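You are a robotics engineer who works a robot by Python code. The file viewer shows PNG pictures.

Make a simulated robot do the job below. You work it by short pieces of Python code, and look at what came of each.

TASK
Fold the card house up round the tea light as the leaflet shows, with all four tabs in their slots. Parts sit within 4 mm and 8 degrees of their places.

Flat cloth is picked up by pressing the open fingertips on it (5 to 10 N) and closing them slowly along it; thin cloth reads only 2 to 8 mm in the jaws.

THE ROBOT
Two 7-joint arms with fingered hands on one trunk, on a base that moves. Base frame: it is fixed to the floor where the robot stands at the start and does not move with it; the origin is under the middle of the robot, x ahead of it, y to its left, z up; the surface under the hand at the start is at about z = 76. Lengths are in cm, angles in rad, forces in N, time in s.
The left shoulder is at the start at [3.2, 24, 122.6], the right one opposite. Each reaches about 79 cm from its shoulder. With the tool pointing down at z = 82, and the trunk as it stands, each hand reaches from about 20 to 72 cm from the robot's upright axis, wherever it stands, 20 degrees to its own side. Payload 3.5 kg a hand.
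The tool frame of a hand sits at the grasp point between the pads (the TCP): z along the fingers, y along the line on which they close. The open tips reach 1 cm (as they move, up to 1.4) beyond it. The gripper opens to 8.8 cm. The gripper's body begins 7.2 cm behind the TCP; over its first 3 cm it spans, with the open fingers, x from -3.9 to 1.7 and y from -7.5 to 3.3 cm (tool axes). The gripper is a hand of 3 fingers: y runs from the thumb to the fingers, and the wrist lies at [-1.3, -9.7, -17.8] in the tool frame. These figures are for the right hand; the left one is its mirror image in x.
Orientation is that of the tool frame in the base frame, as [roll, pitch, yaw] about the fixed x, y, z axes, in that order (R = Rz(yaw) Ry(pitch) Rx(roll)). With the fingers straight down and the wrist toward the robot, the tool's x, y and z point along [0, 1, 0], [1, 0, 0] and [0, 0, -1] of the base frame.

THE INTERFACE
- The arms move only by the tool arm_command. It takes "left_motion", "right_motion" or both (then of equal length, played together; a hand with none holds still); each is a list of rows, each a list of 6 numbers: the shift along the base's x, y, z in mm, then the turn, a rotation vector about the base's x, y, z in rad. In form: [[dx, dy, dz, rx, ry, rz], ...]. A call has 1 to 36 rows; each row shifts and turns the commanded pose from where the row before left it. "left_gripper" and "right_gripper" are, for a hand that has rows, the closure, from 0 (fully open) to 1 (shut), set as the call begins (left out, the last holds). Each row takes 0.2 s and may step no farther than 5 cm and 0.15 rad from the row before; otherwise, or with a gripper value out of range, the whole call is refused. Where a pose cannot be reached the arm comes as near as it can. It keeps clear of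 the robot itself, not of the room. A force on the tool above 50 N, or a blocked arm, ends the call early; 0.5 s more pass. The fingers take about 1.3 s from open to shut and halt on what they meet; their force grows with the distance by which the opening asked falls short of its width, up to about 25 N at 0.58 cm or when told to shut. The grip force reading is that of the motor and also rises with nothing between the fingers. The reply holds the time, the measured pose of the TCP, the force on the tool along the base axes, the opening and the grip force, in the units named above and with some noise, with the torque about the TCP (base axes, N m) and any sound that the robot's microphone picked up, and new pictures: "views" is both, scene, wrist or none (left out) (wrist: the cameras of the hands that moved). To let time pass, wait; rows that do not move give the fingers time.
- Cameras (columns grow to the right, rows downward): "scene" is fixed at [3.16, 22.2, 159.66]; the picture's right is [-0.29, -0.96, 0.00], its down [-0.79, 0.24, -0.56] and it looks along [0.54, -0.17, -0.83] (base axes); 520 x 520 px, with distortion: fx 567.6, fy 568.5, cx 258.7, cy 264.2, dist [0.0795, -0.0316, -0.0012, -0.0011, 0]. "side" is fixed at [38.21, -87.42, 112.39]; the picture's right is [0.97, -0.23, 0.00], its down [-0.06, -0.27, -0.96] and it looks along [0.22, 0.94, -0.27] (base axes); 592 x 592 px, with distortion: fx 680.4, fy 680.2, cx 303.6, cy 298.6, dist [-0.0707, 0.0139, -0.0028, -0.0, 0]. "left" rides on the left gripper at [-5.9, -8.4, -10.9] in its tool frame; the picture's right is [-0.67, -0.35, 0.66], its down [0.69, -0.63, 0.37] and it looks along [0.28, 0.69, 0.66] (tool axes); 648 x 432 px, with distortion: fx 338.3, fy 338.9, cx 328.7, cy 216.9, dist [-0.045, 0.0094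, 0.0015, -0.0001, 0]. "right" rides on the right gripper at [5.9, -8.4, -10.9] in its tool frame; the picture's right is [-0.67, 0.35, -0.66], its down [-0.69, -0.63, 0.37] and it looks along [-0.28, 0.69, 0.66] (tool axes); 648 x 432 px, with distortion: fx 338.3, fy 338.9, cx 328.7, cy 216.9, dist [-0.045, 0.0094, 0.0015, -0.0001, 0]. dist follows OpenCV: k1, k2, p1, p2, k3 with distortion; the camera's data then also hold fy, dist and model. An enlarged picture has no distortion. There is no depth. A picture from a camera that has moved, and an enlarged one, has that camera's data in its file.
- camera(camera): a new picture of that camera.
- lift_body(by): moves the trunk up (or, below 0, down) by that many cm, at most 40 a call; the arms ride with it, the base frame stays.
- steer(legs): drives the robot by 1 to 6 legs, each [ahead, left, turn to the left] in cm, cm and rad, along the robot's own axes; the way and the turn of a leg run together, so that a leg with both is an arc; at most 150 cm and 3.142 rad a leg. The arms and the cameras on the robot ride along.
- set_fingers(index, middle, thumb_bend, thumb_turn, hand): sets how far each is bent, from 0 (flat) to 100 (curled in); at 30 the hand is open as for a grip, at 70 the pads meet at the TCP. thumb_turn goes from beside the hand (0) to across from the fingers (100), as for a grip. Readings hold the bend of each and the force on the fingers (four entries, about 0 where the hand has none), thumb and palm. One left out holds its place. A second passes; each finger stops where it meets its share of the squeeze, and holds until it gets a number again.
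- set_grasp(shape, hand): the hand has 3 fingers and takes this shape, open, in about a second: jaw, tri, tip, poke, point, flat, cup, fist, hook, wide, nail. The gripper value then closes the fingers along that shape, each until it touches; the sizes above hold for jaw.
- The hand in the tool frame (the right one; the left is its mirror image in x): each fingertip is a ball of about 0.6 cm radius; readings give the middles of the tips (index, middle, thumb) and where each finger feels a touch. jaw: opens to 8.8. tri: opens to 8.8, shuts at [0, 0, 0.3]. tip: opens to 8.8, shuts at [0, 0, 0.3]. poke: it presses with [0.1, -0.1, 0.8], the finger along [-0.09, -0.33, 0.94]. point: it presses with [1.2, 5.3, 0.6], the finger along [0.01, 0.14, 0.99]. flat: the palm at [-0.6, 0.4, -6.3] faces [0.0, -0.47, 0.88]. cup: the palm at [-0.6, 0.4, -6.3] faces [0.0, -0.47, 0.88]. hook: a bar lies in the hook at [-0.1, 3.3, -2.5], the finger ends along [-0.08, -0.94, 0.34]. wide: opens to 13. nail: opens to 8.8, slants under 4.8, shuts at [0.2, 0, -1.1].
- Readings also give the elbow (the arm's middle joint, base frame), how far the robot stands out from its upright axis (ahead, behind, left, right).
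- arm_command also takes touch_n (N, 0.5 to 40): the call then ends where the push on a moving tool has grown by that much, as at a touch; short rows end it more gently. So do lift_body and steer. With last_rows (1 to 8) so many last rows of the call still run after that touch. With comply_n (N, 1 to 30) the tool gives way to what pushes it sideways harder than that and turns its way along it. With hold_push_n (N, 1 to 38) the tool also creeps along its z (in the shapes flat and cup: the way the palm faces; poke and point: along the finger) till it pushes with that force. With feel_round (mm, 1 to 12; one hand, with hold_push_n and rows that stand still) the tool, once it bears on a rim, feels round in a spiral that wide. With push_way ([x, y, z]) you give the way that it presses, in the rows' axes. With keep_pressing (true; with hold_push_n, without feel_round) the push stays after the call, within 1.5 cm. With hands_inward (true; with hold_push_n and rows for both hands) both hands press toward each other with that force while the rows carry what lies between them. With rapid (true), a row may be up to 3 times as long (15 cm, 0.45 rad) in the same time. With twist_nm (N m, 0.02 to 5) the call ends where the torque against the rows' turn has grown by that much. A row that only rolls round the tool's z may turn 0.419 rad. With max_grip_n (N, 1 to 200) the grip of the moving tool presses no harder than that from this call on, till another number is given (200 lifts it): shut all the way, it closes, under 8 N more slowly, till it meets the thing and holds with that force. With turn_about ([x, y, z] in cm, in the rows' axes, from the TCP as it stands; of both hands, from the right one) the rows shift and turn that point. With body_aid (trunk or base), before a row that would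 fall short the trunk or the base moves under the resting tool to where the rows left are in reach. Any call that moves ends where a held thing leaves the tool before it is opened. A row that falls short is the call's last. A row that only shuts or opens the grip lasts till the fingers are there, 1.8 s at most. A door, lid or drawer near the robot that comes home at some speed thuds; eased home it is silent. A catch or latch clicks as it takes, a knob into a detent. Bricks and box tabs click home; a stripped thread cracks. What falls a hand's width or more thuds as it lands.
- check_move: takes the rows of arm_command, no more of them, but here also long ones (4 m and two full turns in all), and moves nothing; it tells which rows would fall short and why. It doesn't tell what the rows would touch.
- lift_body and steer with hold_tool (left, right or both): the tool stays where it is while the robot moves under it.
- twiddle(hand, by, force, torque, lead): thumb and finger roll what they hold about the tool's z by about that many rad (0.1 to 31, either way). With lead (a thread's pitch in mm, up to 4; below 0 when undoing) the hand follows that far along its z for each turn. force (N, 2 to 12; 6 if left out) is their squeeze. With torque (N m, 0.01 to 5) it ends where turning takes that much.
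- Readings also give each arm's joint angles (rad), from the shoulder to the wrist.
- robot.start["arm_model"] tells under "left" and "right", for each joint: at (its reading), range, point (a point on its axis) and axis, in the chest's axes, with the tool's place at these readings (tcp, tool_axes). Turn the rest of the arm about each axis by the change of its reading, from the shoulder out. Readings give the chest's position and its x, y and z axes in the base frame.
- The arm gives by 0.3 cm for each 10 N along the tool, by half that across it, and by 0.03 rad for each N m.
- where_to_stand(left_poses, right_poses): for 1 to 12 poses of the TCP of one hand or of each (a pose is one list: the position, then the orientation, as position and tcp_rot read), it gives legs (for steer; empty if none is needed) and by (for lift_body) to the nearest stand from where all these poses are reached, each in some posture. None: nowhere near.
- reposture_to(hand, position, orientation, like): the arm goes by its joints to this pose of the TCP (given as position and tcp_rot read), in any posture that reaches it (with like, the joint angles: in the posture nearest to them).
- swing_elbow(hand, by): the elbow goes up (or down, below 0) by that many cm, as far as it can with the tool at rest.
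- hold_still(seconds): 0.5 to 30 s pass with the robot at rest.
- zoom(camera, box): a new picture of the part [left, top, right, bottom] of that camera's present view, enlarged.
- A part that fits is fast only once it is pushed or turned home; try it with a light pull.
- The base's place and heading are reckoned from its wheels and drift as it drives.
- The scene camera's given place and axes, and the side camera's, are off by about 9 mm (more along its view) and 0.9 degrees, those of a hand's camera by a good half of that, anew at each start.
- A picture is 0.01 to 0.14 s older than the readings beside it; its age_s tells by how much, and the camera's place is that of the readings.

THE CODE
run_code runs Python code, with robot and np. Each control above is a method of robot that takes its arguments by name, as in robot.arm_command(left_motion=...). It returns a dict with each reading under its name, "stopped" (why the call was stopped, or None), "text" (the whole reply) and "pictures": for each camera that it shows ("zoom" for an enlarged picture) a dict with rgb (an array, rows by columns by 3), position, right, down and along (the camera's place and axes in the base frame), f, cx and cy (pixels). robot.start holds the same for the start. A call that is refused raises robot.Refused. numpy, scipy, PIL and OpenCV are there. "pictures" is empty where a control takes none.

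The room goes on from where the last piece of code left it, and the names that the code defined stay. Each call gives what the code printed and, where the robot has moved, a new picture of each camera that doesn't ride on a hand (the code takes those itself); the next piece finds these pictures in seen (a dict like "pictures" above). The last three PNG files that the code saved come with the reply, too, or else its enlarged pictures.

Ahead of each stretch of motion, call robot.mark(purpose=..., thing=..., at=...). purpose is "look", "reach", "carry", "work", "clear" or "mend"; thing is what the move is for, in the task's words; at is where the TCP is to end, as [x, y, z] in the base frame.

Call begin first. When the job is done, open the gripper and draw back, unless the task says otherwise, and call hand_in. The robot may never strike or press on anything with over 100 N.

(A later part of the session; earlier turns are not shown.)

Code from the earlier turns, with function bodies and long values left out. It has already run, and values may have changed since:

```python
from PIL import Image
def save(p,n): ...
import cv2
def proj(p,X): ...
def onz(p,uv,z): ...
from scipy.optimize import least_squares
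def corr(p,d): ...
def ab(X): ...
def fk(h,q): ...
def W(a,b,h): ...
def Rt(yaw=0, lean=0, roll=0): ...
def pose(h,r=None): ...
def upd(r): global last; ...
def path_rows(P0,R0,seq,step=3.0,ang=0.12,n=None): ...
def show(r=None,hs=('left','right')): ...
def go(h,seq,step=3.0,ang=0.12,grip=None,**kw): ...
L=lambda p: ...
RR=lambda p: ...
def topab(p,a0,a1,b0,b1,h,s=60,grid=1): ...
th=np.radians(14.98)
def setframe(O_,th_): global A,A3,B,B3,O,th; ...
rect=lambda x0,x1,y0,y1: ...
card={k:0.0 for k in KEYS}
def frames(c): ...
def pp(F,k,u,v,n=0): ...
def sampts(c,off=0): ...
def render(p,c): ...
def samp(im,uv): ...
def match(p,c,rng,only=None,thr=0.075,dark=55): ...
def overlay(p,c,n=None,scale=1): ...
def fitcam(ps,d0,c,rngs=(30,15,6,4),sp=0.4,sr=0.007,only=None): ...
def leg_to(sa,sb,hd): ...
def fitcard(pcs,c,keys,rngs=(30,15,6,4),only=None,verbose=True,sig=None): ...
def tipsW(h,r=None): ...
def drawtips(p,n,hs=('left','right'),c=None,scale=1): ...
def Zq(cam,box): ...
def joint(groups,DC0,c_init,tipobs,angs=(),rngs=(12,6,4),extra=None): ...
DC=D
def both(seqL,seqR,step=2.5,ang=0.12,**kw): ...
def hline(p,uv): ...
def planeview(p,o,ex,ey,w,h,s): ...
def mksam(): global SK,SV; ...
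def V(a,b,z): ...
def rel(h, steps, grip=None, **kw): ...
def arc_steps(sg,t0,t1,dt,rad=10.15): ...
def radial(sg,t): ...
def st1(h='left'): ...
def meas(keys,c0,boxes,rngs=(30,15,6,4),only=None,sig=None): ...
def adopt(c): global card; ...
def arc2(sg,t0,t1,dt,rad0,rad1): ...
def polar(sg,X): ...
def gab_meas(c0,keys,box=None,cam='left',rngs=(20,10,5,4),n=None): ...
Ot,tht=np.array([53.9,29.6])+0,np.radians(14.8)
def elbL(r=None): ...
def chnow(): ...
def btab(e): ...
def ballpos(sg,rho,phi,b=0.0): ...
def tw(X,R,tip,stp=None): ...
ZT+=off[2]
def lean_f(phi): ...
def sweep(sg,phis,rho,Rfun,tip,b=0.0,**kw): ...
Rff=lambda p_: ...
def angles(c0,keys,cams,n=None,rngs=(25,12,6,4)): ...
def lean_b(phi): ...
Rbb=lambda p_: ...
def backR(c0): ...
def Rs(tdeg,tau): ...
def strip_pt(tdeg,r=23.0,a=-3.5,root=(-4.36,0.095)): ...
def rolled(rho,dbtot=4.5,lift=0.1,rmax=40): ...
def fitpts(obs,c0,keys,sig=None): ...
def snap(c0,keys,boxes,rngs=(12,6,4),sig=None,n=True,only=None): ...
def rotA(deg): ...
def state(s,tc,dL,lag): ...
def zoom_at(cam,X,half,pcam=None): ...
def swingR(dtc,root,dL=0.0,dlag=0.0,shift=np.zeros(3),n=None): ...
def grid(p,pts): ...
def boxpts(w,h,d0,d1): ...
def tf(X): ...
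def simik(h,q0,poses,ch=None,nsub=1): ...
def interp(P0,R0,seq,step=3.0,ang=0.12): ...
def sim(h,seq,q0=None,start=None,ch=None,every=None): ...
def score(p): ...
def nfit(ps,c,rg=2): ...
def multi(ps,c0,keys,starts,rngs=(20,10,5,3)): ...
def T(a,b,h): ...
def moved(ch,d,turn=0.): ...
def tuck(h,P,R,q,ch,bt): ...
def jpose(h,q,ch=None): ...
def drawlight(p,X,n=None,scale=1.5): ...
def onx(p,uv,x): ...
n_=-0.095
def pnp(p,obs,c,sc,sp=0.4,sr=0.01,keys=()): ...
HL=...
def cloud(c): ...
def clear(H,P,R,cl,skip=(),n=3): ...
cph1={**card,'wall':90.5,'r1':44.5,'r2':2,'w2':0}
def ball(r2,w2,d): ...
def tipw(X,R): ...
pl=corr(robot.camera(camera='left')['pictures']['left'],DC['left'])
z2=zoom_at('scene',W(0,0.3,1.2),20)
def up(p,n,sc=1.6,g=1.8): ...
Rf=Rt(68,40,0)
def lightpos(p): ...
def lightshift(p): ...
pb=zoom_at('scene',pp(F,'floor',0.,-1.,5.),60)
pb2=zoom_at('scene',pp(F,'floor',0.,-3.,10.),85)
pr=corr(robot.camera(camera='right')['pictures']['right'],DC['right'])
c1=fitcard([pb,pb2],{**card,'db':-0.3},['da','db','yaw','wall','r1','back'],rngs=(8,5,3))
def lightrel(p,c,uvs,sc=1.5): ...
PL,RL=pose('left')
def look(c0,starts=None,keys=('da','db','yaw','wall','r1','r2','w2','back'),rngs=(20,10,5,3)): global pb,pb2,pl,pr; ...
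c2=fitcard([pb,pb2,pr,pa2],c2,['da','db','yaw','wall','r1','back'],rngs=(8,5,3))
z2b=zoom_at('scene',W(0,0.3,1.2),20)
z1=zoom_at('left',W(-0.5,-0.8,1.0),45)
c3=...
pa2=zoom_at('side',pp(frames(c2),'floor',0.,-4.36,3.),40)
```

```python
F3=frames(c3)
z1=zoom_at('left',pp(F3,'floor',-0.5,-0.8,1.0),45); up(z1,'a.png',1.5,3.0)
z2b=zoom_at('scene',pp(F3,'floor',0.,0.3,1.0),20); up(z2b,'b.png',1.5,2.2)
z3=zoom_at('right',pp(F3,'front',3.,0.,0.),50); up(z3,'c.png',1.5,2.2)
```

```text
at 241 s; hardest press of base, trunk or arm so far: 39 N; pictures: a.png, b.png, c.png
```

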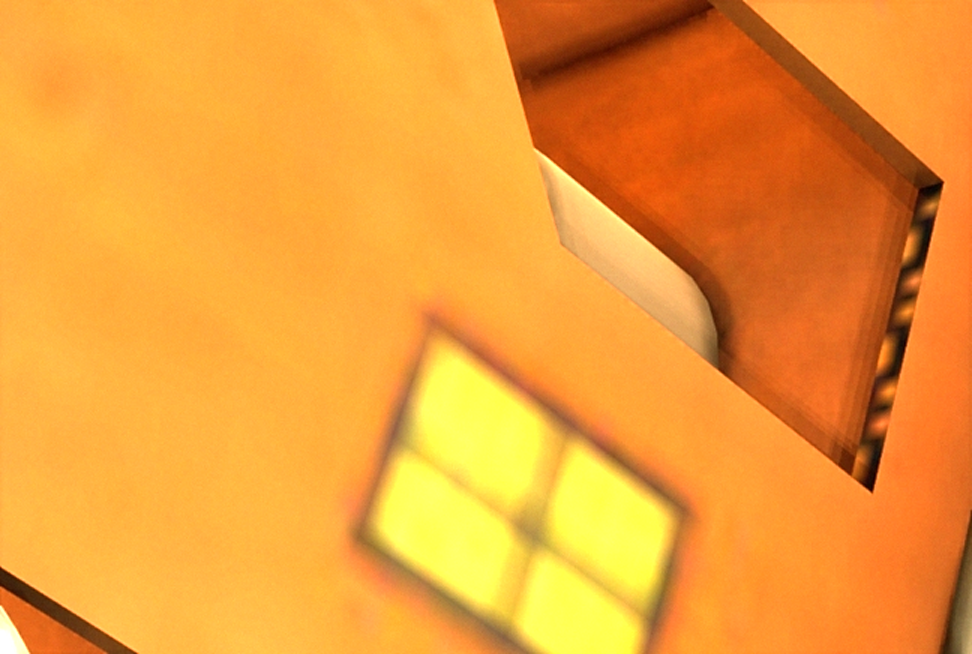

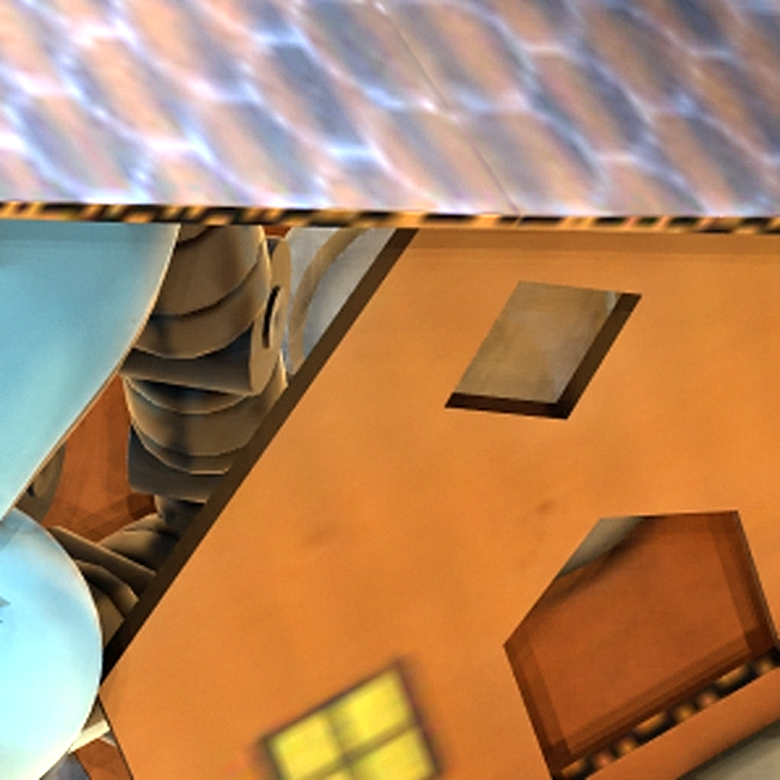

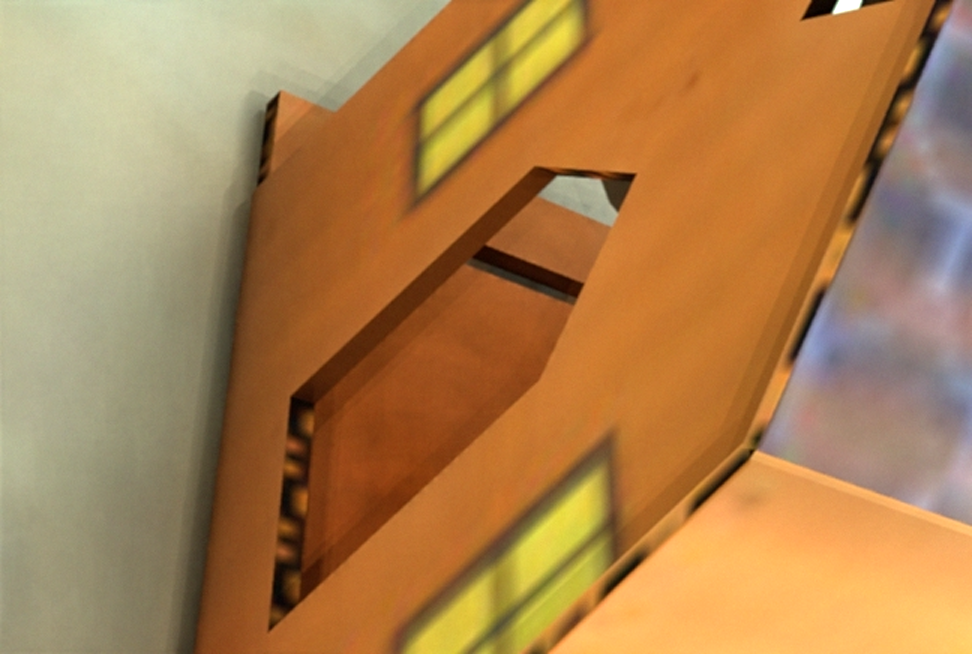

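```python
c3['front']=90.3; c3['back']=91.0
obsS=[('front',8.18,0,n_,(519,281)),('front',7.14,-.87,n_,(642,293)),('front',6.1,0,n_,(568,419)),('front',7.14,.87,n_,(444,406)),('front',3.38,-1.09,n_,(739,511)),('front',3.38,1.09,n_,(503,645)),('front',5.96,4.21,n_,(103,692))]
zsc,res=pnp(z2b,obsS,c3,1.5,sp=0.1,sr=0.002); print(np.round(res,1).tolist())
uvs=[(287,355),(291,320),(300,290),(315,260),(333,235),(615,297),(611,310)]
lightrel(z2b,c3,uvs); lp=lightrel(zsc,c3,uvs)
# the same procedure on the first picture, as a check
obs0=[('front',8.18,0,n_,(464,307)),('front',7.14,-.87,n_,(591,329)),('front',6.1,0,n_,(511,448)),('front',7.14,.87,n_,(384,426)),('front',3.38,-1.09,n_,(689,549)),('front',3.38,1.09,n_,(442,665)),('front',5.96,4.21,n_,(18,682))]
zs0,res=pnp(z2,obs0,card,1.5,sp=0.1,sr=0.002); lightrel(zs0,card,((226,370),(553,335),(551,322),(240,305),(280,260),(345,229)))
obsL=[('front',.8,-1.09,n_,(944,182)),('front',.8,1.09,n_,(874,493)),('front',3.38,1.09,n_,(561,243)),('floor',0.,-4.27,.095,(0,0))][:3]
zlc,res=pnp(z1,obsL,c3,1.5,sp=0.2,sr=0.004)
Fk=frames(c3); X_=pp(Fk,'floor',lp[0],lp[1],0.095)
im=np.clip(np.asarray(zlc['rgb']).astype(float)*2.5,0,255); im=drawlight({**zlc,'rgb':im},X_,None,1.5); t=np.linspace(0,2*np.pi,80)
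cv2.polylines(im,[np.round(((proj(zlc,pp(Fk,'floor',2*np.cos(t),2*np.sin(t),np.full(80,.095)))+.5)*1.5-.5)*16).astype('int32')],True,(0,0,255),1,cv2.LINE_AA,shift=4); Image.fromarray(im).save('a.png')
```

```text
rms 1.52 [-0.031  0.018  0.067  0.     0.    -0.001]
[[0.9, 2.0], [-2.0, 1.7], [-1.6, -2.8], [1.9, -0.8], [-0.6, 0.5], [2.0, 0.6], [-0.5, -1.2]]
light on floor [-0.1  -0.24] [ 0.01 -0.02 -0.02 -0.01  0.02  0.01 -0.03]
light on floor [-0.09 -0.19] [ 0.01 -0.02 -0.02 -0.01  0.02  0.   -0.03]
rms 1.82 [-0.036  0.011  0.166 -0.     0.     0.003]
light on floor [-0.11  0.23] [-0.02  0.01  0.    0.03  0.02 -0.03]
rms 0.28 [-0.065  0.045 -0.07   0.     0.    -0.002]
at 241 s; hardest press of base, trunk or arm so far: 39 N; pictures: a.png
```

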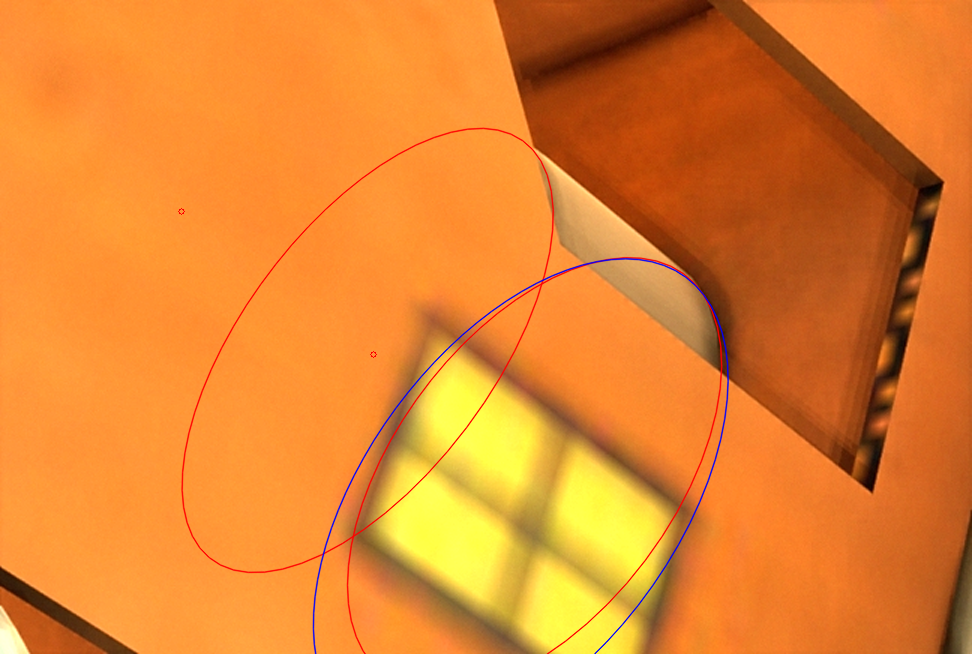

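```python
adopt({**c3,'r2':0,'w2':0}); print(np.degrees(th-tht),tf(W(0,0,0)))
cph1={**card,'wall':90.5,'r1':44.8,'r2':1.,'w2':0}; cl1=cloud(cph1)
PL,RL=pose('left'); print(ab(PL)-[0,0,ZT], clear(HL,PL,RL,cl1,n=5))
def ball(r2,w2,d,a=0.):
    Fk=frames({**cph1,'r2':r2,'w2':w2}); return pp(Fk,'w2',d,a,-0.695)
MID=np.array([-0.04,-0.23,0.22])
Rtop=Rt(0,18,0)
seqO=[(PL+V(0.15,1.2,0.25),Rt(-48,18,0)),(W(-0.2,5.2,2.6),Rt(-36,21,0)),(W(-0.6,7.0,3.2),Rt(-22,22,0)),(W(-2.2,11.4,6.0),Rt(-2,22,0)),(W(-2.4,12.3,11.5),Rt(0,21,0)),(W(-2,11.8,18.6),Rtop),(W(-1,10.0,20.6),Rtop),tipw(ball(1,0,4.6)+V(0,0,0.9),Rtop)]
for P,R in interp(PL,RL,seqO,1.6,0.12): print('   ',np.round(ab(P)[0]-[0,0,ZT],1),clear(HL,P,R,cl1,n=2),'wrist_b',tf(P+R@HL[17,:3])[0][1])
sim('left',seqO)
print(robot.check_move(left_motion=path_rows(PL,RL,seqO,3.0,0.13))['text'][:200])
```

```text
2.7795527356441867 [[ 0.4 -1.7  0. ]]
[[-0.6         2.32        1.91570571]] itip-light -0.6, then-front 0.2, tMCP-front 0.4, ttip-light 0.5, iDIP-light 0.5
    [-0.4  3.5  2.2] itip-light 0.5, ttip-floor 0.8 wrist_b 13.2
    [-0.3  4.4  2.4] ttip-floor 1.0, mPIP-back 1.4 wrist_b 13.2
    [-0.2  5.2  2.6] ttip-floor 1.2, mPIP-back 1.5 wrist_b 13.1
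    [-0.3  5.8  2.8] ttip-floor 1.5, itip-floor 1.8 wrist_b 12.7
    [-0.5  6.4  3. ] ttip-floor 1.9, itip-floor 2.1 wrist_b 12.2
    [-0.6  7.   3.2] ttip-floor 2.3, itip-floor 2.5 wrist_b 11.7
    [-1.   8.1  3.9] palm2-w2 2.8, palm-w2 3.0 wrist_b 11.5
    [-1.4  9.2  4.6] palm2-w2 2.9, palm-w2 3.1 wrist_b 11.2
    [-1.8 10.3  5.3] palm2-w2 3.1, palm-w2 3.2 wrist_b 11.0
    [-2.2 11.4  6. ] palm2-w2 3.2, palm-w2 3.4 wrist_b 10.7
    [-2.2 11.6  7.4] palm-w2 2.5, palm2-w2 2.6 wrist_b 10.8
    [-2.3 11.8  8.7] palm-w2 1.7, palm2-w2 2.2 wrist_b 10.9
    [-2.4 12.1 10.1] palm-w2 1.3, iMCP-w2 1.9 wrist_b 11.0
    [-2.4 12.3 11.5] palm-w2 1.5, iMCP-w2 1.6 wrist_b 11.0
    [-2.3 12.2 12.9] iMCP-w2 1.7, palm-w2 1.8 wrist_b 11.0
    [-2.2 12.1 14.3] iph-w2 1.8, iPIP-w2 2.0 wrist_b 10.9
    [-2.2 12.  15.8] iPIP-w2 1.7, iph-w2 2.3 wrist_b 10.8
    [-2.1 11.9 17.2] iDIP-w2 2.0, iPIP-w2 2.1 wrist_b 10.7
    [-2.  11.8 18.6] iDIP-w2 2.1, tIP-w2 2.2 wrist_b 10.6
    [-1.5 10.9 19.6] ttip-w2 1.3, itip-w2 1.4 wrist_b 9.7
    [-1.  10.  20.6] ttip-w2 0.9, itip-w2 1.3 wrist_b 8.8
    [-0.4  8.7 20.2] ttip-w2 0.0, itip-w2 0.5 wrist_b 7.6
    [ 0.2  7.5 19.7] ttip-w2 0.5, itip-w2 0.8 wrist_b 6.4
  tcp [-0.4  3.5  2.2] q [ 0.05  0.47  0.17  1.44  1.7  -1.26 -0.9 ] elbow_t [-37.3   6.4  20. ] wrist_t [-9.7 13.2 16.1] err 0.0
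  tcp [-0.2  5.2  2.6] q [-0.02  0.41  0.24  1.52  1.59 -1.1  -0.85] elbow_t [-39.6   5.   19.2] wrist_t [-12.2  13.   15.7] err 0.0
  tcp [-0.6  7.   3.2] q [-0.09  0.32  0.29  1.64  1.36 -0.94 -0.68] elbow_t [-42.1   2.8  18.4] wrist_t [-14.9  11.6  16.1] err 0.0
  tcp [-2.2 11.4  6. ] q [-0.15  0.18  0.42  1.84  0.96 -0.91 -0.31] elbow_t [-44.2  -1.   17.5] wrist_t [-18.   10.7  18.9] err 0.0
  tcp [-2.4 12.3 11.5] q [-0.13  0.21  0.47  2.    0.94 -1.12 -0.08] elbow_t [-43.6  -0.1  17.6] wrist_t [-18.   11.   24.6] err 0.0
  tcp [-2.  11.8 18.6] q [-0.04  0.31  0.5   2.16  1.   -1.47  0.23] elbow_t [-40.7   2.9  18.3] wrist_t [-16.9  10.6  32.5] err 0.0
  tcp [-1.  10.  20.6] q [ 0.02  0.31  0.46  2.2   0.98 -1.56  0.33] elbow_t [-38.8   2.9  18.4] wrist_t [-15.8   8.8  34.5] err 0.0
  tcp [ 0.2  7.5 19.7] q [ 0.04  0.26  0.39  2.2   0.88 -1.54  0.34] elbow_t [-37.9   1.1  17.8] wrist_t [-14.5   6.3  33.6] err 0.0
every row is in reach
left fingertips at the last pose, as now bent (base frame): [[53.0, 35.2, 95.2], [50.8, 35.4, 100.0], [52.2, 35.2, 95.1]]
at 241 s; hardest press of base, trunk or arm so far: 39 N; pictures: scene, side
```

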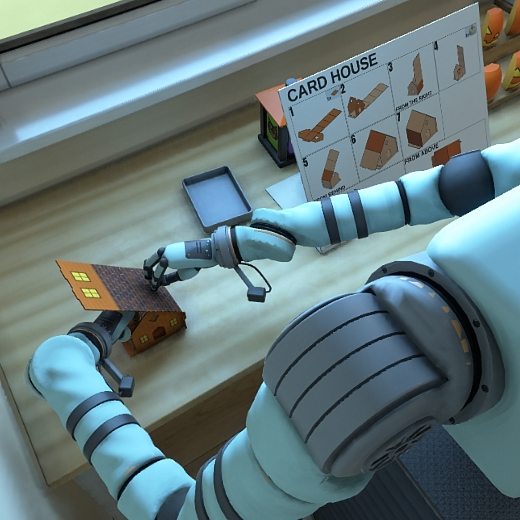

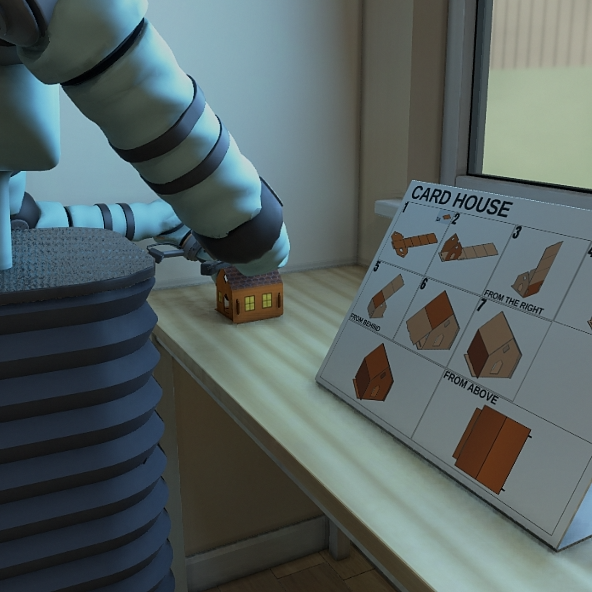

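```python
rl=path_rows(PL,RL,[(seqO[0][0],seqO[0][1],0.65)]+seqO[1:3],1.2,0.1)
rr=[[0.]*6]*2+[[float(v) for v in np.r_[V(0,0.012,-0.1)*10,0,0,0]]]*3
n=max(len(rl),len(rr))+2; rl+=[[0.]*6]*(n-len(rl)); rr+=[[0.]*6]*(n-len(rr))
robot.mark(purpose='clear',thing='tea light',at=[float(v) for v in seqO[2][0]])
r=upd(robot.arm_command(left_motion=rl,right_motion=rr)); show(); print(elbL(),[l for l in r['text'].split('\n') if 'mean' in l])
c4=look(cph1,None,keys=('da','db','yaw','wall','r1','r2','w2'),rngs=(10,5,3))
z1=zoom_at('left',W(0,1.5,1.5),70); up(z1,'b.png',1.6,2.0)
```

```text
t 243.5 stopped: None []
  left tcp [-0.64  6.96  3.2 ] F(a,b,z) [ 0.3  0.  -0.4] open 0.01 ff [0.0, 0.0, 0.0, 0.1, 0.0, 0.0] elbow [-42.49   6.51  94.28] q [-0.1   0.33  0.29  1.65  1.36 -0.93 -0.67]
    tips [[-0.55, 6.68, 2.96], [-2.29, 8.41, 7.65], [-1.01, 7.27, 2.87]] bend [71.0, 100.0, 70.0, 100.0]
  right tcp [-0.14 -2.92  9.34] F(a,b,z) [ 0.4 -0.8  3.2] open 0.0 ff [0.0, 0.0, 0.0, 0.0, 0.0, 0.2] elbow [-22.19 -43.89 101.67] q [ 0.84 -0.12 -1.14  0.9  -2.74 -0.01 -2.87]
    tips [[-0.65, -2.53, 9.15], [0.9, -3.06, 9.24], [-0.01, -2.93, 9.22]] bend [71.0, 71.0, 70.0, 100.0]
2.8 ['left_mean force: [0.09, -0.31, 0.41]', 'right_mean force: [0.15, -1.33, 3.51]']
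475 {'da': -0.0, 'db': 0.1, 'yaw': 0.01, 'wall': 90.94, 'r1': 46.16, 'r2': -5.88, 'w2': 2.03}
at 243 s; hardest press of base, trunk or arm so far: 39 N; pictures: scene, side, a.png, c.png, b.png
```

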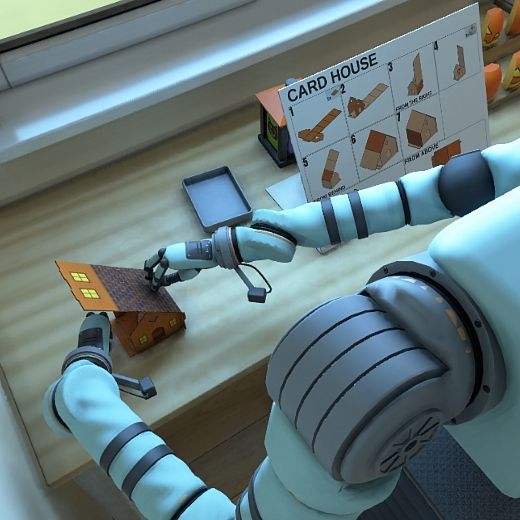

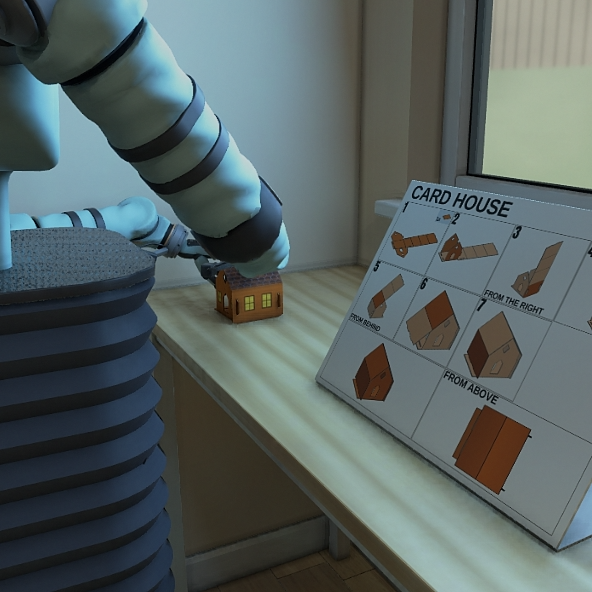

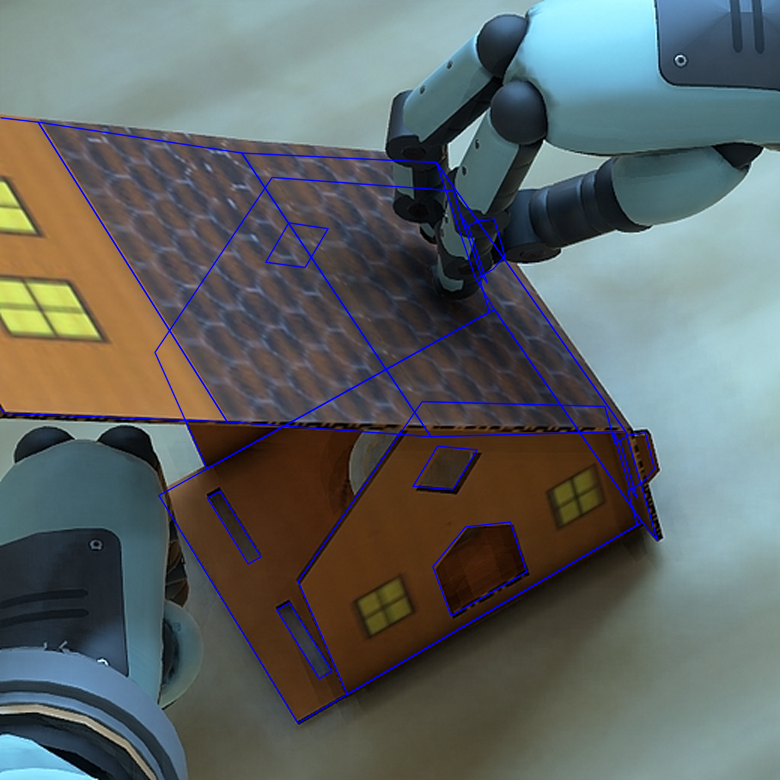

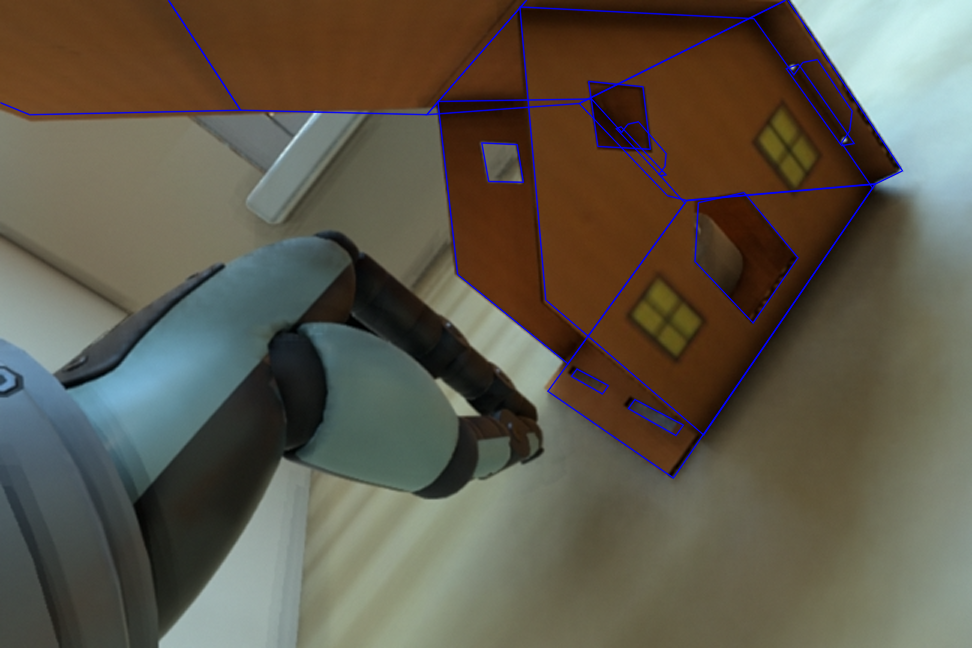

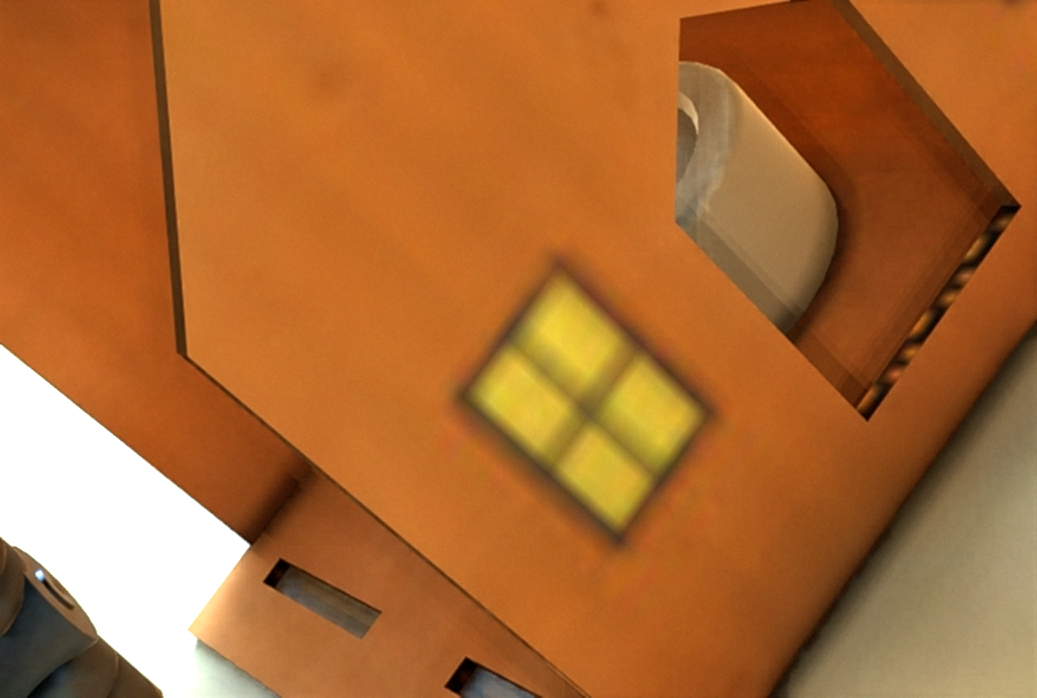

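```python
c4={**c4,'r1':45.2,'r2':-2.5,'w2':0}
obsL=[('front',.8,-1.09,n_,(1021,206)),('front',.8,1.09,n_,(867,421)),('front',3.38,1.09,n_,(675,222)),('front',4.27,0,n_,(679,17)),('front',5.96,4.21,n_,(188,359)),('floor',3.98,5.6,.095,(189,629)),('floor',3.18,4.23,.095,(280,559)),('floor',3.18,4.59,.095,(263,581)),('floor',.81,4.23,.095,(381,613)),('floor',.81,4.59,.095,(361,638)),('floor',-.81,4.23,.095,(467,657)),('floor',-.81,4.59,.095,(445,685))]
zlc,res=pnp(z1,obsL,c4,1.6,sp=0.4,sr=0.01); print(np.round(res,1).tolist())
Fk=frames(c4); o,a_,b_,z_=Fk['floor']
pts=np.array([[(X-o)@a_,(X-o)@b_] for X in [np.ravel(onz(zlc,(np.array(u)+.5)/1.6-.5,o[2]+0.095+0.05)) for u in ((833,195),(838,225),(833,255),(820,285),(803,313),(789,330))]])
print(np.round(pts,2).tolist()); s_=least_squares(lambda x:np.hypot(*(pts-x[:2]).T)-1.78,[0,0]); print('from base edge',np.round(s_.x,2))
im=np.clip(np.asarray(zlc['rgb']).astype(float)*2.0,0,255); im=drawlight({**zlc,'rgb':im},pp(Fk,'floor',-0.09,-0.2,0.095),'a.png',1.6)
z2b=zoom_at('scene',pp(Fk,'floor',0.,0.8,1.0),20); im=drawlight({**z2b,'rgb':np.clip(np.asarray(z2b['rgb']).astype(float)*2.6,0,255)},pp(Fk,'floor',-0.09,-0.2,0.095),'b.png',1.5)
```

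```text
rms 1.92 [ 0.072 -0.21  -0.014  0.012 -0.001 -0.01 ]
[[-0.9, -3.3], [0.3, -2.0], [-0.8, -0.5], [4.0, 6.4], [-2.5, -2.0], [-1.1, 0.6], [-0.0, -0.8], [-0.1, 0.4], [0.2, -0.7], [0.7, 0.5], [-0.3, 0.3], [0.4, 1.2]]
[[-1.35, -1.51], [-1.67, -1.17], [-1.85, -0.82], [-1.94, -0.48], [-1.98, -0.16], [-1.95, 0.05]]
from base edge [-0.19 -0.17]
at 243 s; hardest press of base, trunk or arm so far: 39 N; pictures: a.png, b.png
```

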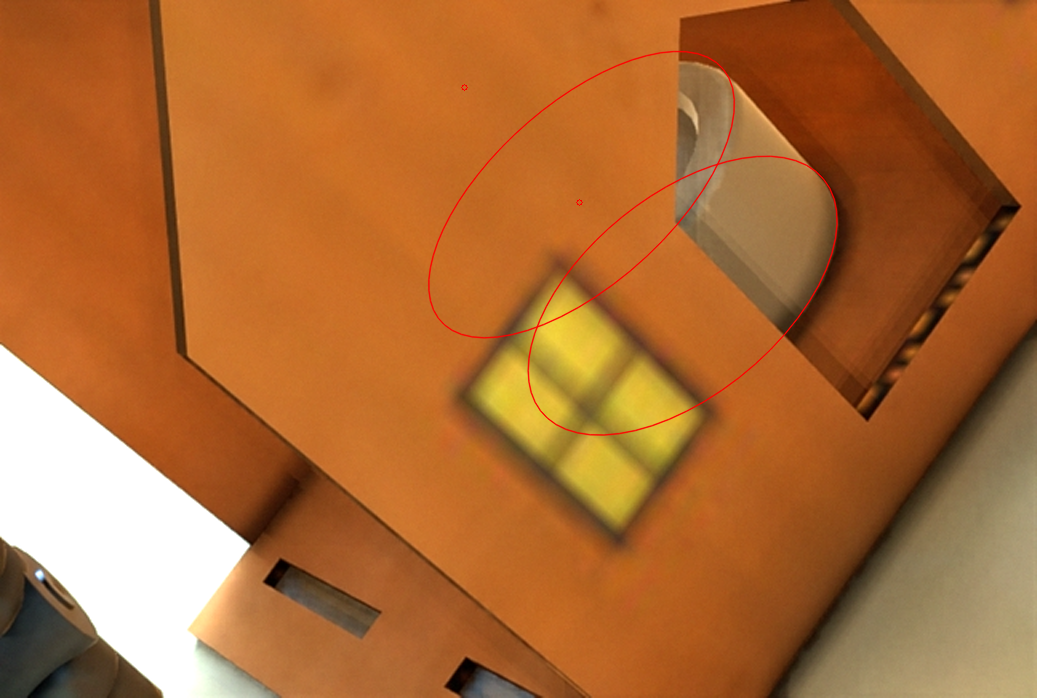

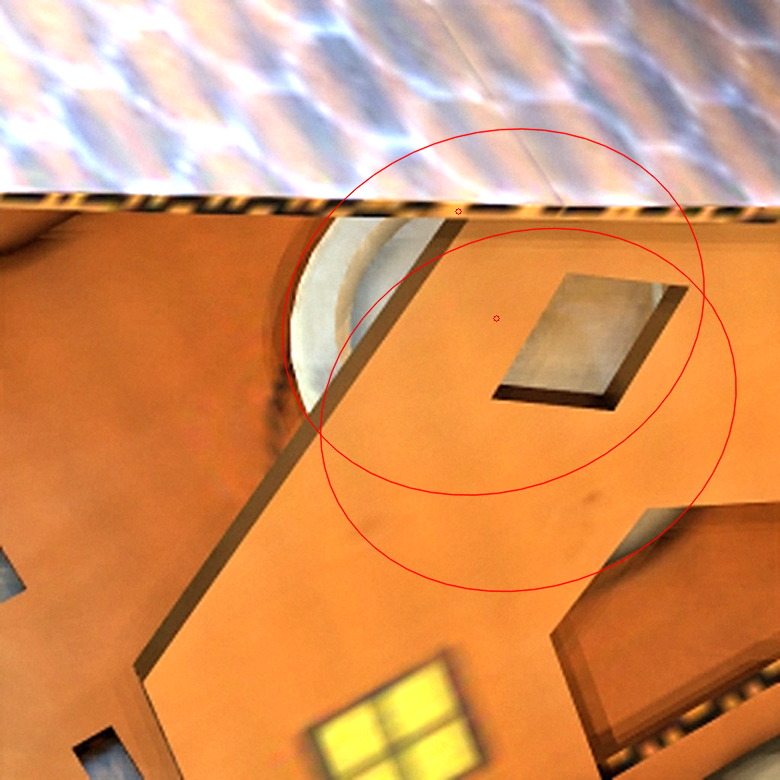

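```python
cph1={**c4,'wall':90.6,'r1':44.6,'r2':-1.5,'w2':0}; cl1=cloud(cph1)
ITIP=np.array([-0.23,0.09,0.3]); tipw=lambda X,R:(X-R@ITIP,R)
PL,RL=pose('left')
seqU=[(W(-2.2,11.4,6.0),Rt(-2,22,0),3.0),(W(-2.4,12.3,11.5),Rt(0,21,0),3.5),(W(-2,11.8,18.8),Rtop,3.7),(W(-1.1,9.9,21.6),Rtop,3.5),(W(-0.1,7.6,21.2),Rtop,2.6),tipw(ball(-1.5,0,4.6)+V(0,-0.2,0.75),Rtop)]
print(min(float(clear(HL,P,R,cl1,n=1).split()[-1]) for P,R in interp(PL,RL,seqU,0.7,0.12)))
sw=[(8,4,4.6,18,0),(18,8,4.6,16,0),(30,9,4.6,14,0),(42,10,4.6,12,2),(54,11,4.65,10,5),(66,12,4.7,8,8),(76,12.5,4.75,7,12),(84,13,4.8,6,15),(90,15,4.85,5,18),(90,21,4.9,5,21)]
seqS=[tipw(ball(a,b,d),Rt(0,le,ro)) for a,b,d,le,ro in sw]
for (P,R),s_ in zip(seqS,sw): print(s_[:2],np.round(ab(P)[0]-[0,0,ZT],1),clear(HL,P,R,cloud({**cph1,'r2':s_[0],'w2':s_[1]}),('itip','ttip'),2),'wrist_b',tf(P+R@HL[17,:3])[0][1])
sim('left',[seqU[2],seqU[-1],seqS[4],seqS[-1]])
t_=robot.check_move(left_motion=path_rows(PL,RL,seqU+seqS,2.5,0.13))['text']; print(t_[:60]); assert 'every row' in t_
robot.mark(purpose='reach',thing='second roof half of the card house',at=[float(v) for v in seqU[-1][0]])
r=go('left',seqU,step=2.0,ang=0.13); show(); print(elbL())
c5=look(cph1,None,keys=('da','db','yaw','wall','r1','r2','w2'),rngs=(10,5,3)); overlay(pb2,c5,'a.png',1.5);
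```

```text
0.3
(8, 4) [-0.2  8.9 17.6] tIP-w2 0.4, iDIP-w2 1.3 wrist_b 7.8
(18, 8) [-0.2 10.1 15.8] tIP-w2 0.6, iDIP-w2 1.4 wrist_b 9.0
(30, 9) [-0.2 10.9 13.6] tIP-w2 0.7, iDIP-w2 1.5 wrist_b 9.9
(42, 10) [-0.2 11.3 11.3] tIP-w2 0.9, iDIP-w2 1.4 wrist_b 10.9
(54, 11) [-0.1 11.2  8.9] tIP-w2 0.9, iDIP-w2 1.3 wrist_b 11.7
(66, 12) [-0.1 10.6  6.6] tIP-w2 1.0, iDIP-w2 1.2 wrist_b 12.0
(76, 12.5) [-0.1  9.7  4.8] tIP-w2 1.0, iDIP-w2 1.1 wrist_b 12.4
(84, 13) [-0.1  8.8  3.5] iDIP-w2 1.0, tIP-w2 1.0 wrist_b 12.4
(90, 15) [-0.1  7.9  2.5] iDIP-w2 0.9, tIP-w2 1.0 wrist_b 12.4
(90, 21) [-0.1  7.5  2.2] iDIP-w2 0.8, tIP-w2 1.0 wrist_b 12.9
  tcp [-2.  11.8 18.8] q [-0.07  0.39  0.45  2.16  1.   -1.41  0.29] elbow_t [-41.7   4.9  19.3] wrist_t [-16.9  10.6  32.7] err 0.0
  tcp [-0.2  7.2 19.9] q [ 0.01  0.33  0.34  2.21  0.88 -1.5   0.41] elbow_t [-39.    3.   18.5] wrist_t [-14.9   6.1  33.8] err 0.0
  tcp [-0.1 11.2  8.9] q [-0.03  0.36  0.36  1.84  0.97 -1.26  0.16] elbow_t [-40.1   4.   18.8] wrist_t [-13.   11.7  24.6] err 0.0
  tcp [-0.1  7.5  2.2] q [ 0.02  0.34  0.33  1.55  1.21 -1.19  0.03] elbow_t [-38.5   3.2  18.6] wrist_t [-11.5  12.8  17.4] err 0.0
every row is in reach
left fingertips at the last pose, as n
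t 246.1 stopped: None []
  left tcp [-0.11  7.21 19.69] F(a,b,z) [-0.1  1.8  1.5] open 0.01 ff [0.1, 0.0, 0.0, 0.0, 0.0, 0.1] elbow [-39.19   6.12  94.04] q [ 0.01  0.3   0.36  2.22  0.87 -1.52  0.39]
    tips [[0.1, 6.83, 19.46], [-1.86, 7.9, 24.28], [-0.4, 7.38, 19.34]] bend [71.0, 100.0, 70.0, 100.0]
  right tcp [-0.25 -2.96  9.38] F(a,b,z) [ 0.5 -0.7  1.4] open 0.0 ff [0.0, 0.1, 0.1, 0.1, 0.0, 0.0] elbow [-22.08 -43.82 101.49] q [ 0.84 -0.12 -1.14  0.9  -2.74 -0.01 -2.87]
    tips [[-0.73, -2.67, 9.16], [0.79, -3.1, 9.28], [-0.12, -2.97, 9.26]] bend [72.0, 71.0, 70.0, 100.0]
2.5
133 {'da': -0.29, 'db': 0.25, 'yaw': -6.16, 'wall': 86.39, 'r1': 56.33, 'r2': -10.35, 'w2': -6.24}
at 246 s; hardest press of base, trunk or arm so far: 39 N; pictures: scene, side, b.png, c.png, a.png
```

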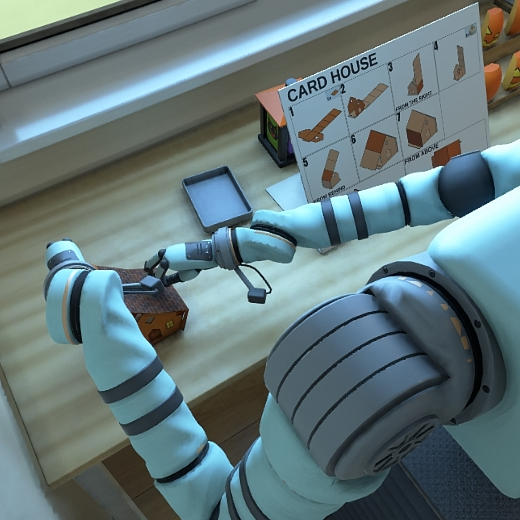

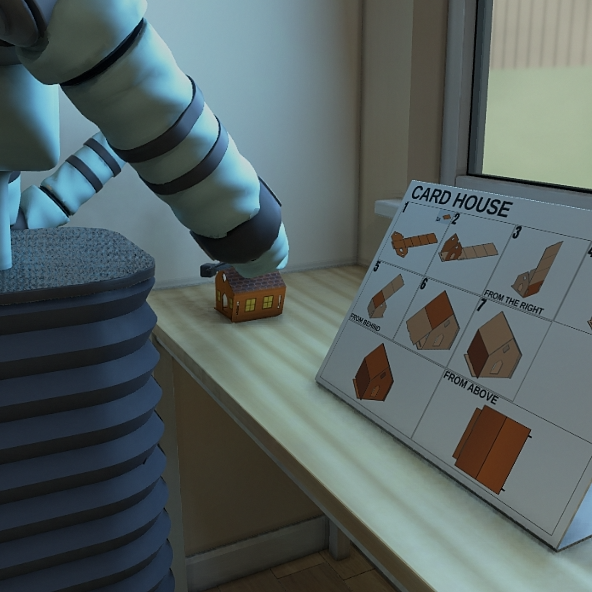

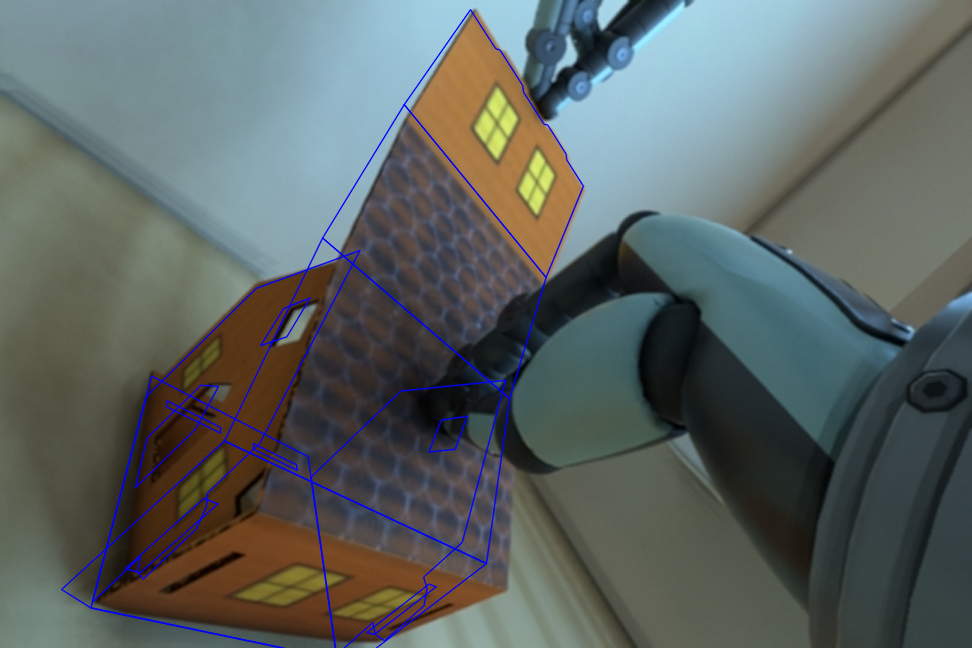

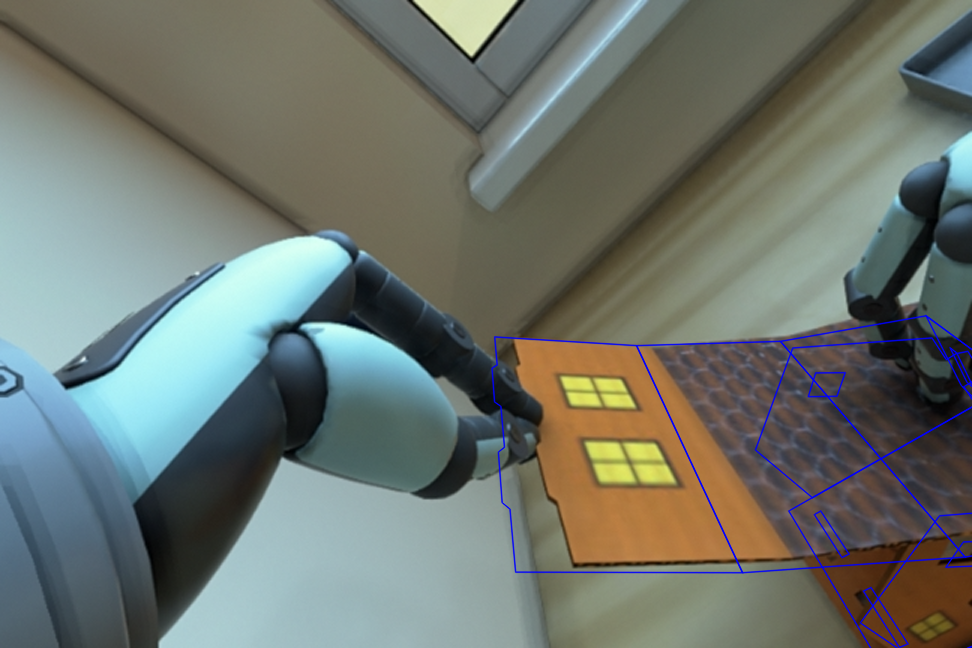

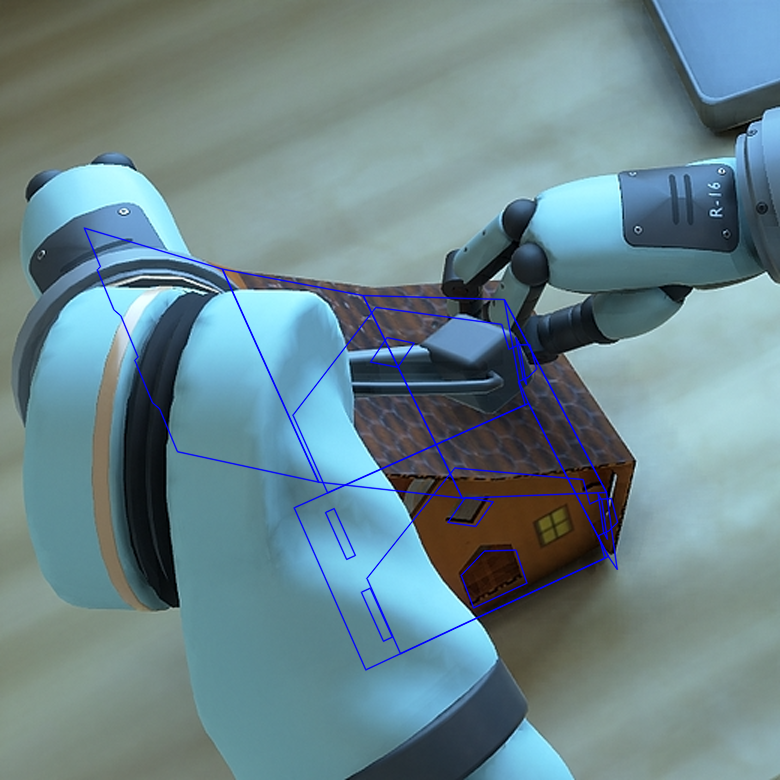

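```python
pa2=zoom_at('side',pp(frames(cph1),'floor',0.,-4.36,4.),45)
PS=[pb,pr,pl,pa2]
c5=multi(PS,cph1,['da','db','yaw','wall','r1','r2','w2'],[dict(wall=w,r1=r1,r2=r2,w2=0) for w,r1,r2 in ((72,72,-17),(75,68,-15),(70,76,-20),(78,62,-12))])
overlay(pa2,c5,'a.png',1.3); overlay(pr,c5,'b.png',1.5); overlay(pl,c5,'c.png',1.5)
Fk=frames(c5); print('strip end',np.round(ab(pp(Fk,'w2',6.08,0.,0.))[0]-[0,0,ZT],2),'ridge',np.round(ab(Fk['r2'][0])[0]-[0,0,ZT],2),'eave',np.round(ab(Fk['r1'][0])[0]-[0,0,ZT],2))
print('planned end',np.round(ab(pp(frames(cph1),'w2',6.08,0.,0.))[0]-[0,0,ZT],2))
```

```text
397 {'da': 0.12, 'db': 0.71, 'yaw': -1.39, 'wall': 72.23, 'r1': 73.29, 'r2': -11.32, 'w2': -12.63}
397 {'da': 0.12, 'db': 0.71, 'yaw': -1.39, 'wall': 72.23, 'r1': 73.3, 'r2': -11.34, 'w2': -12.63}
395 {'da': 0.12, 'db': 0.71, 'yaw': -1.39, 'wall': 72.22, 'r1': 73.31, 'r2': -11.32, 'w2': -12.63}
strip end [ 0.27  7.13 19.07] ridge [ 0.09 -0.37  9.44] eave [-0.03 -5.48  5.93]
planned end [-0.    8.68 19.47]
at 246 s; hardest press of base, trunk or arm so far: 39 N; pictures: a.png, b.png, c.png
```

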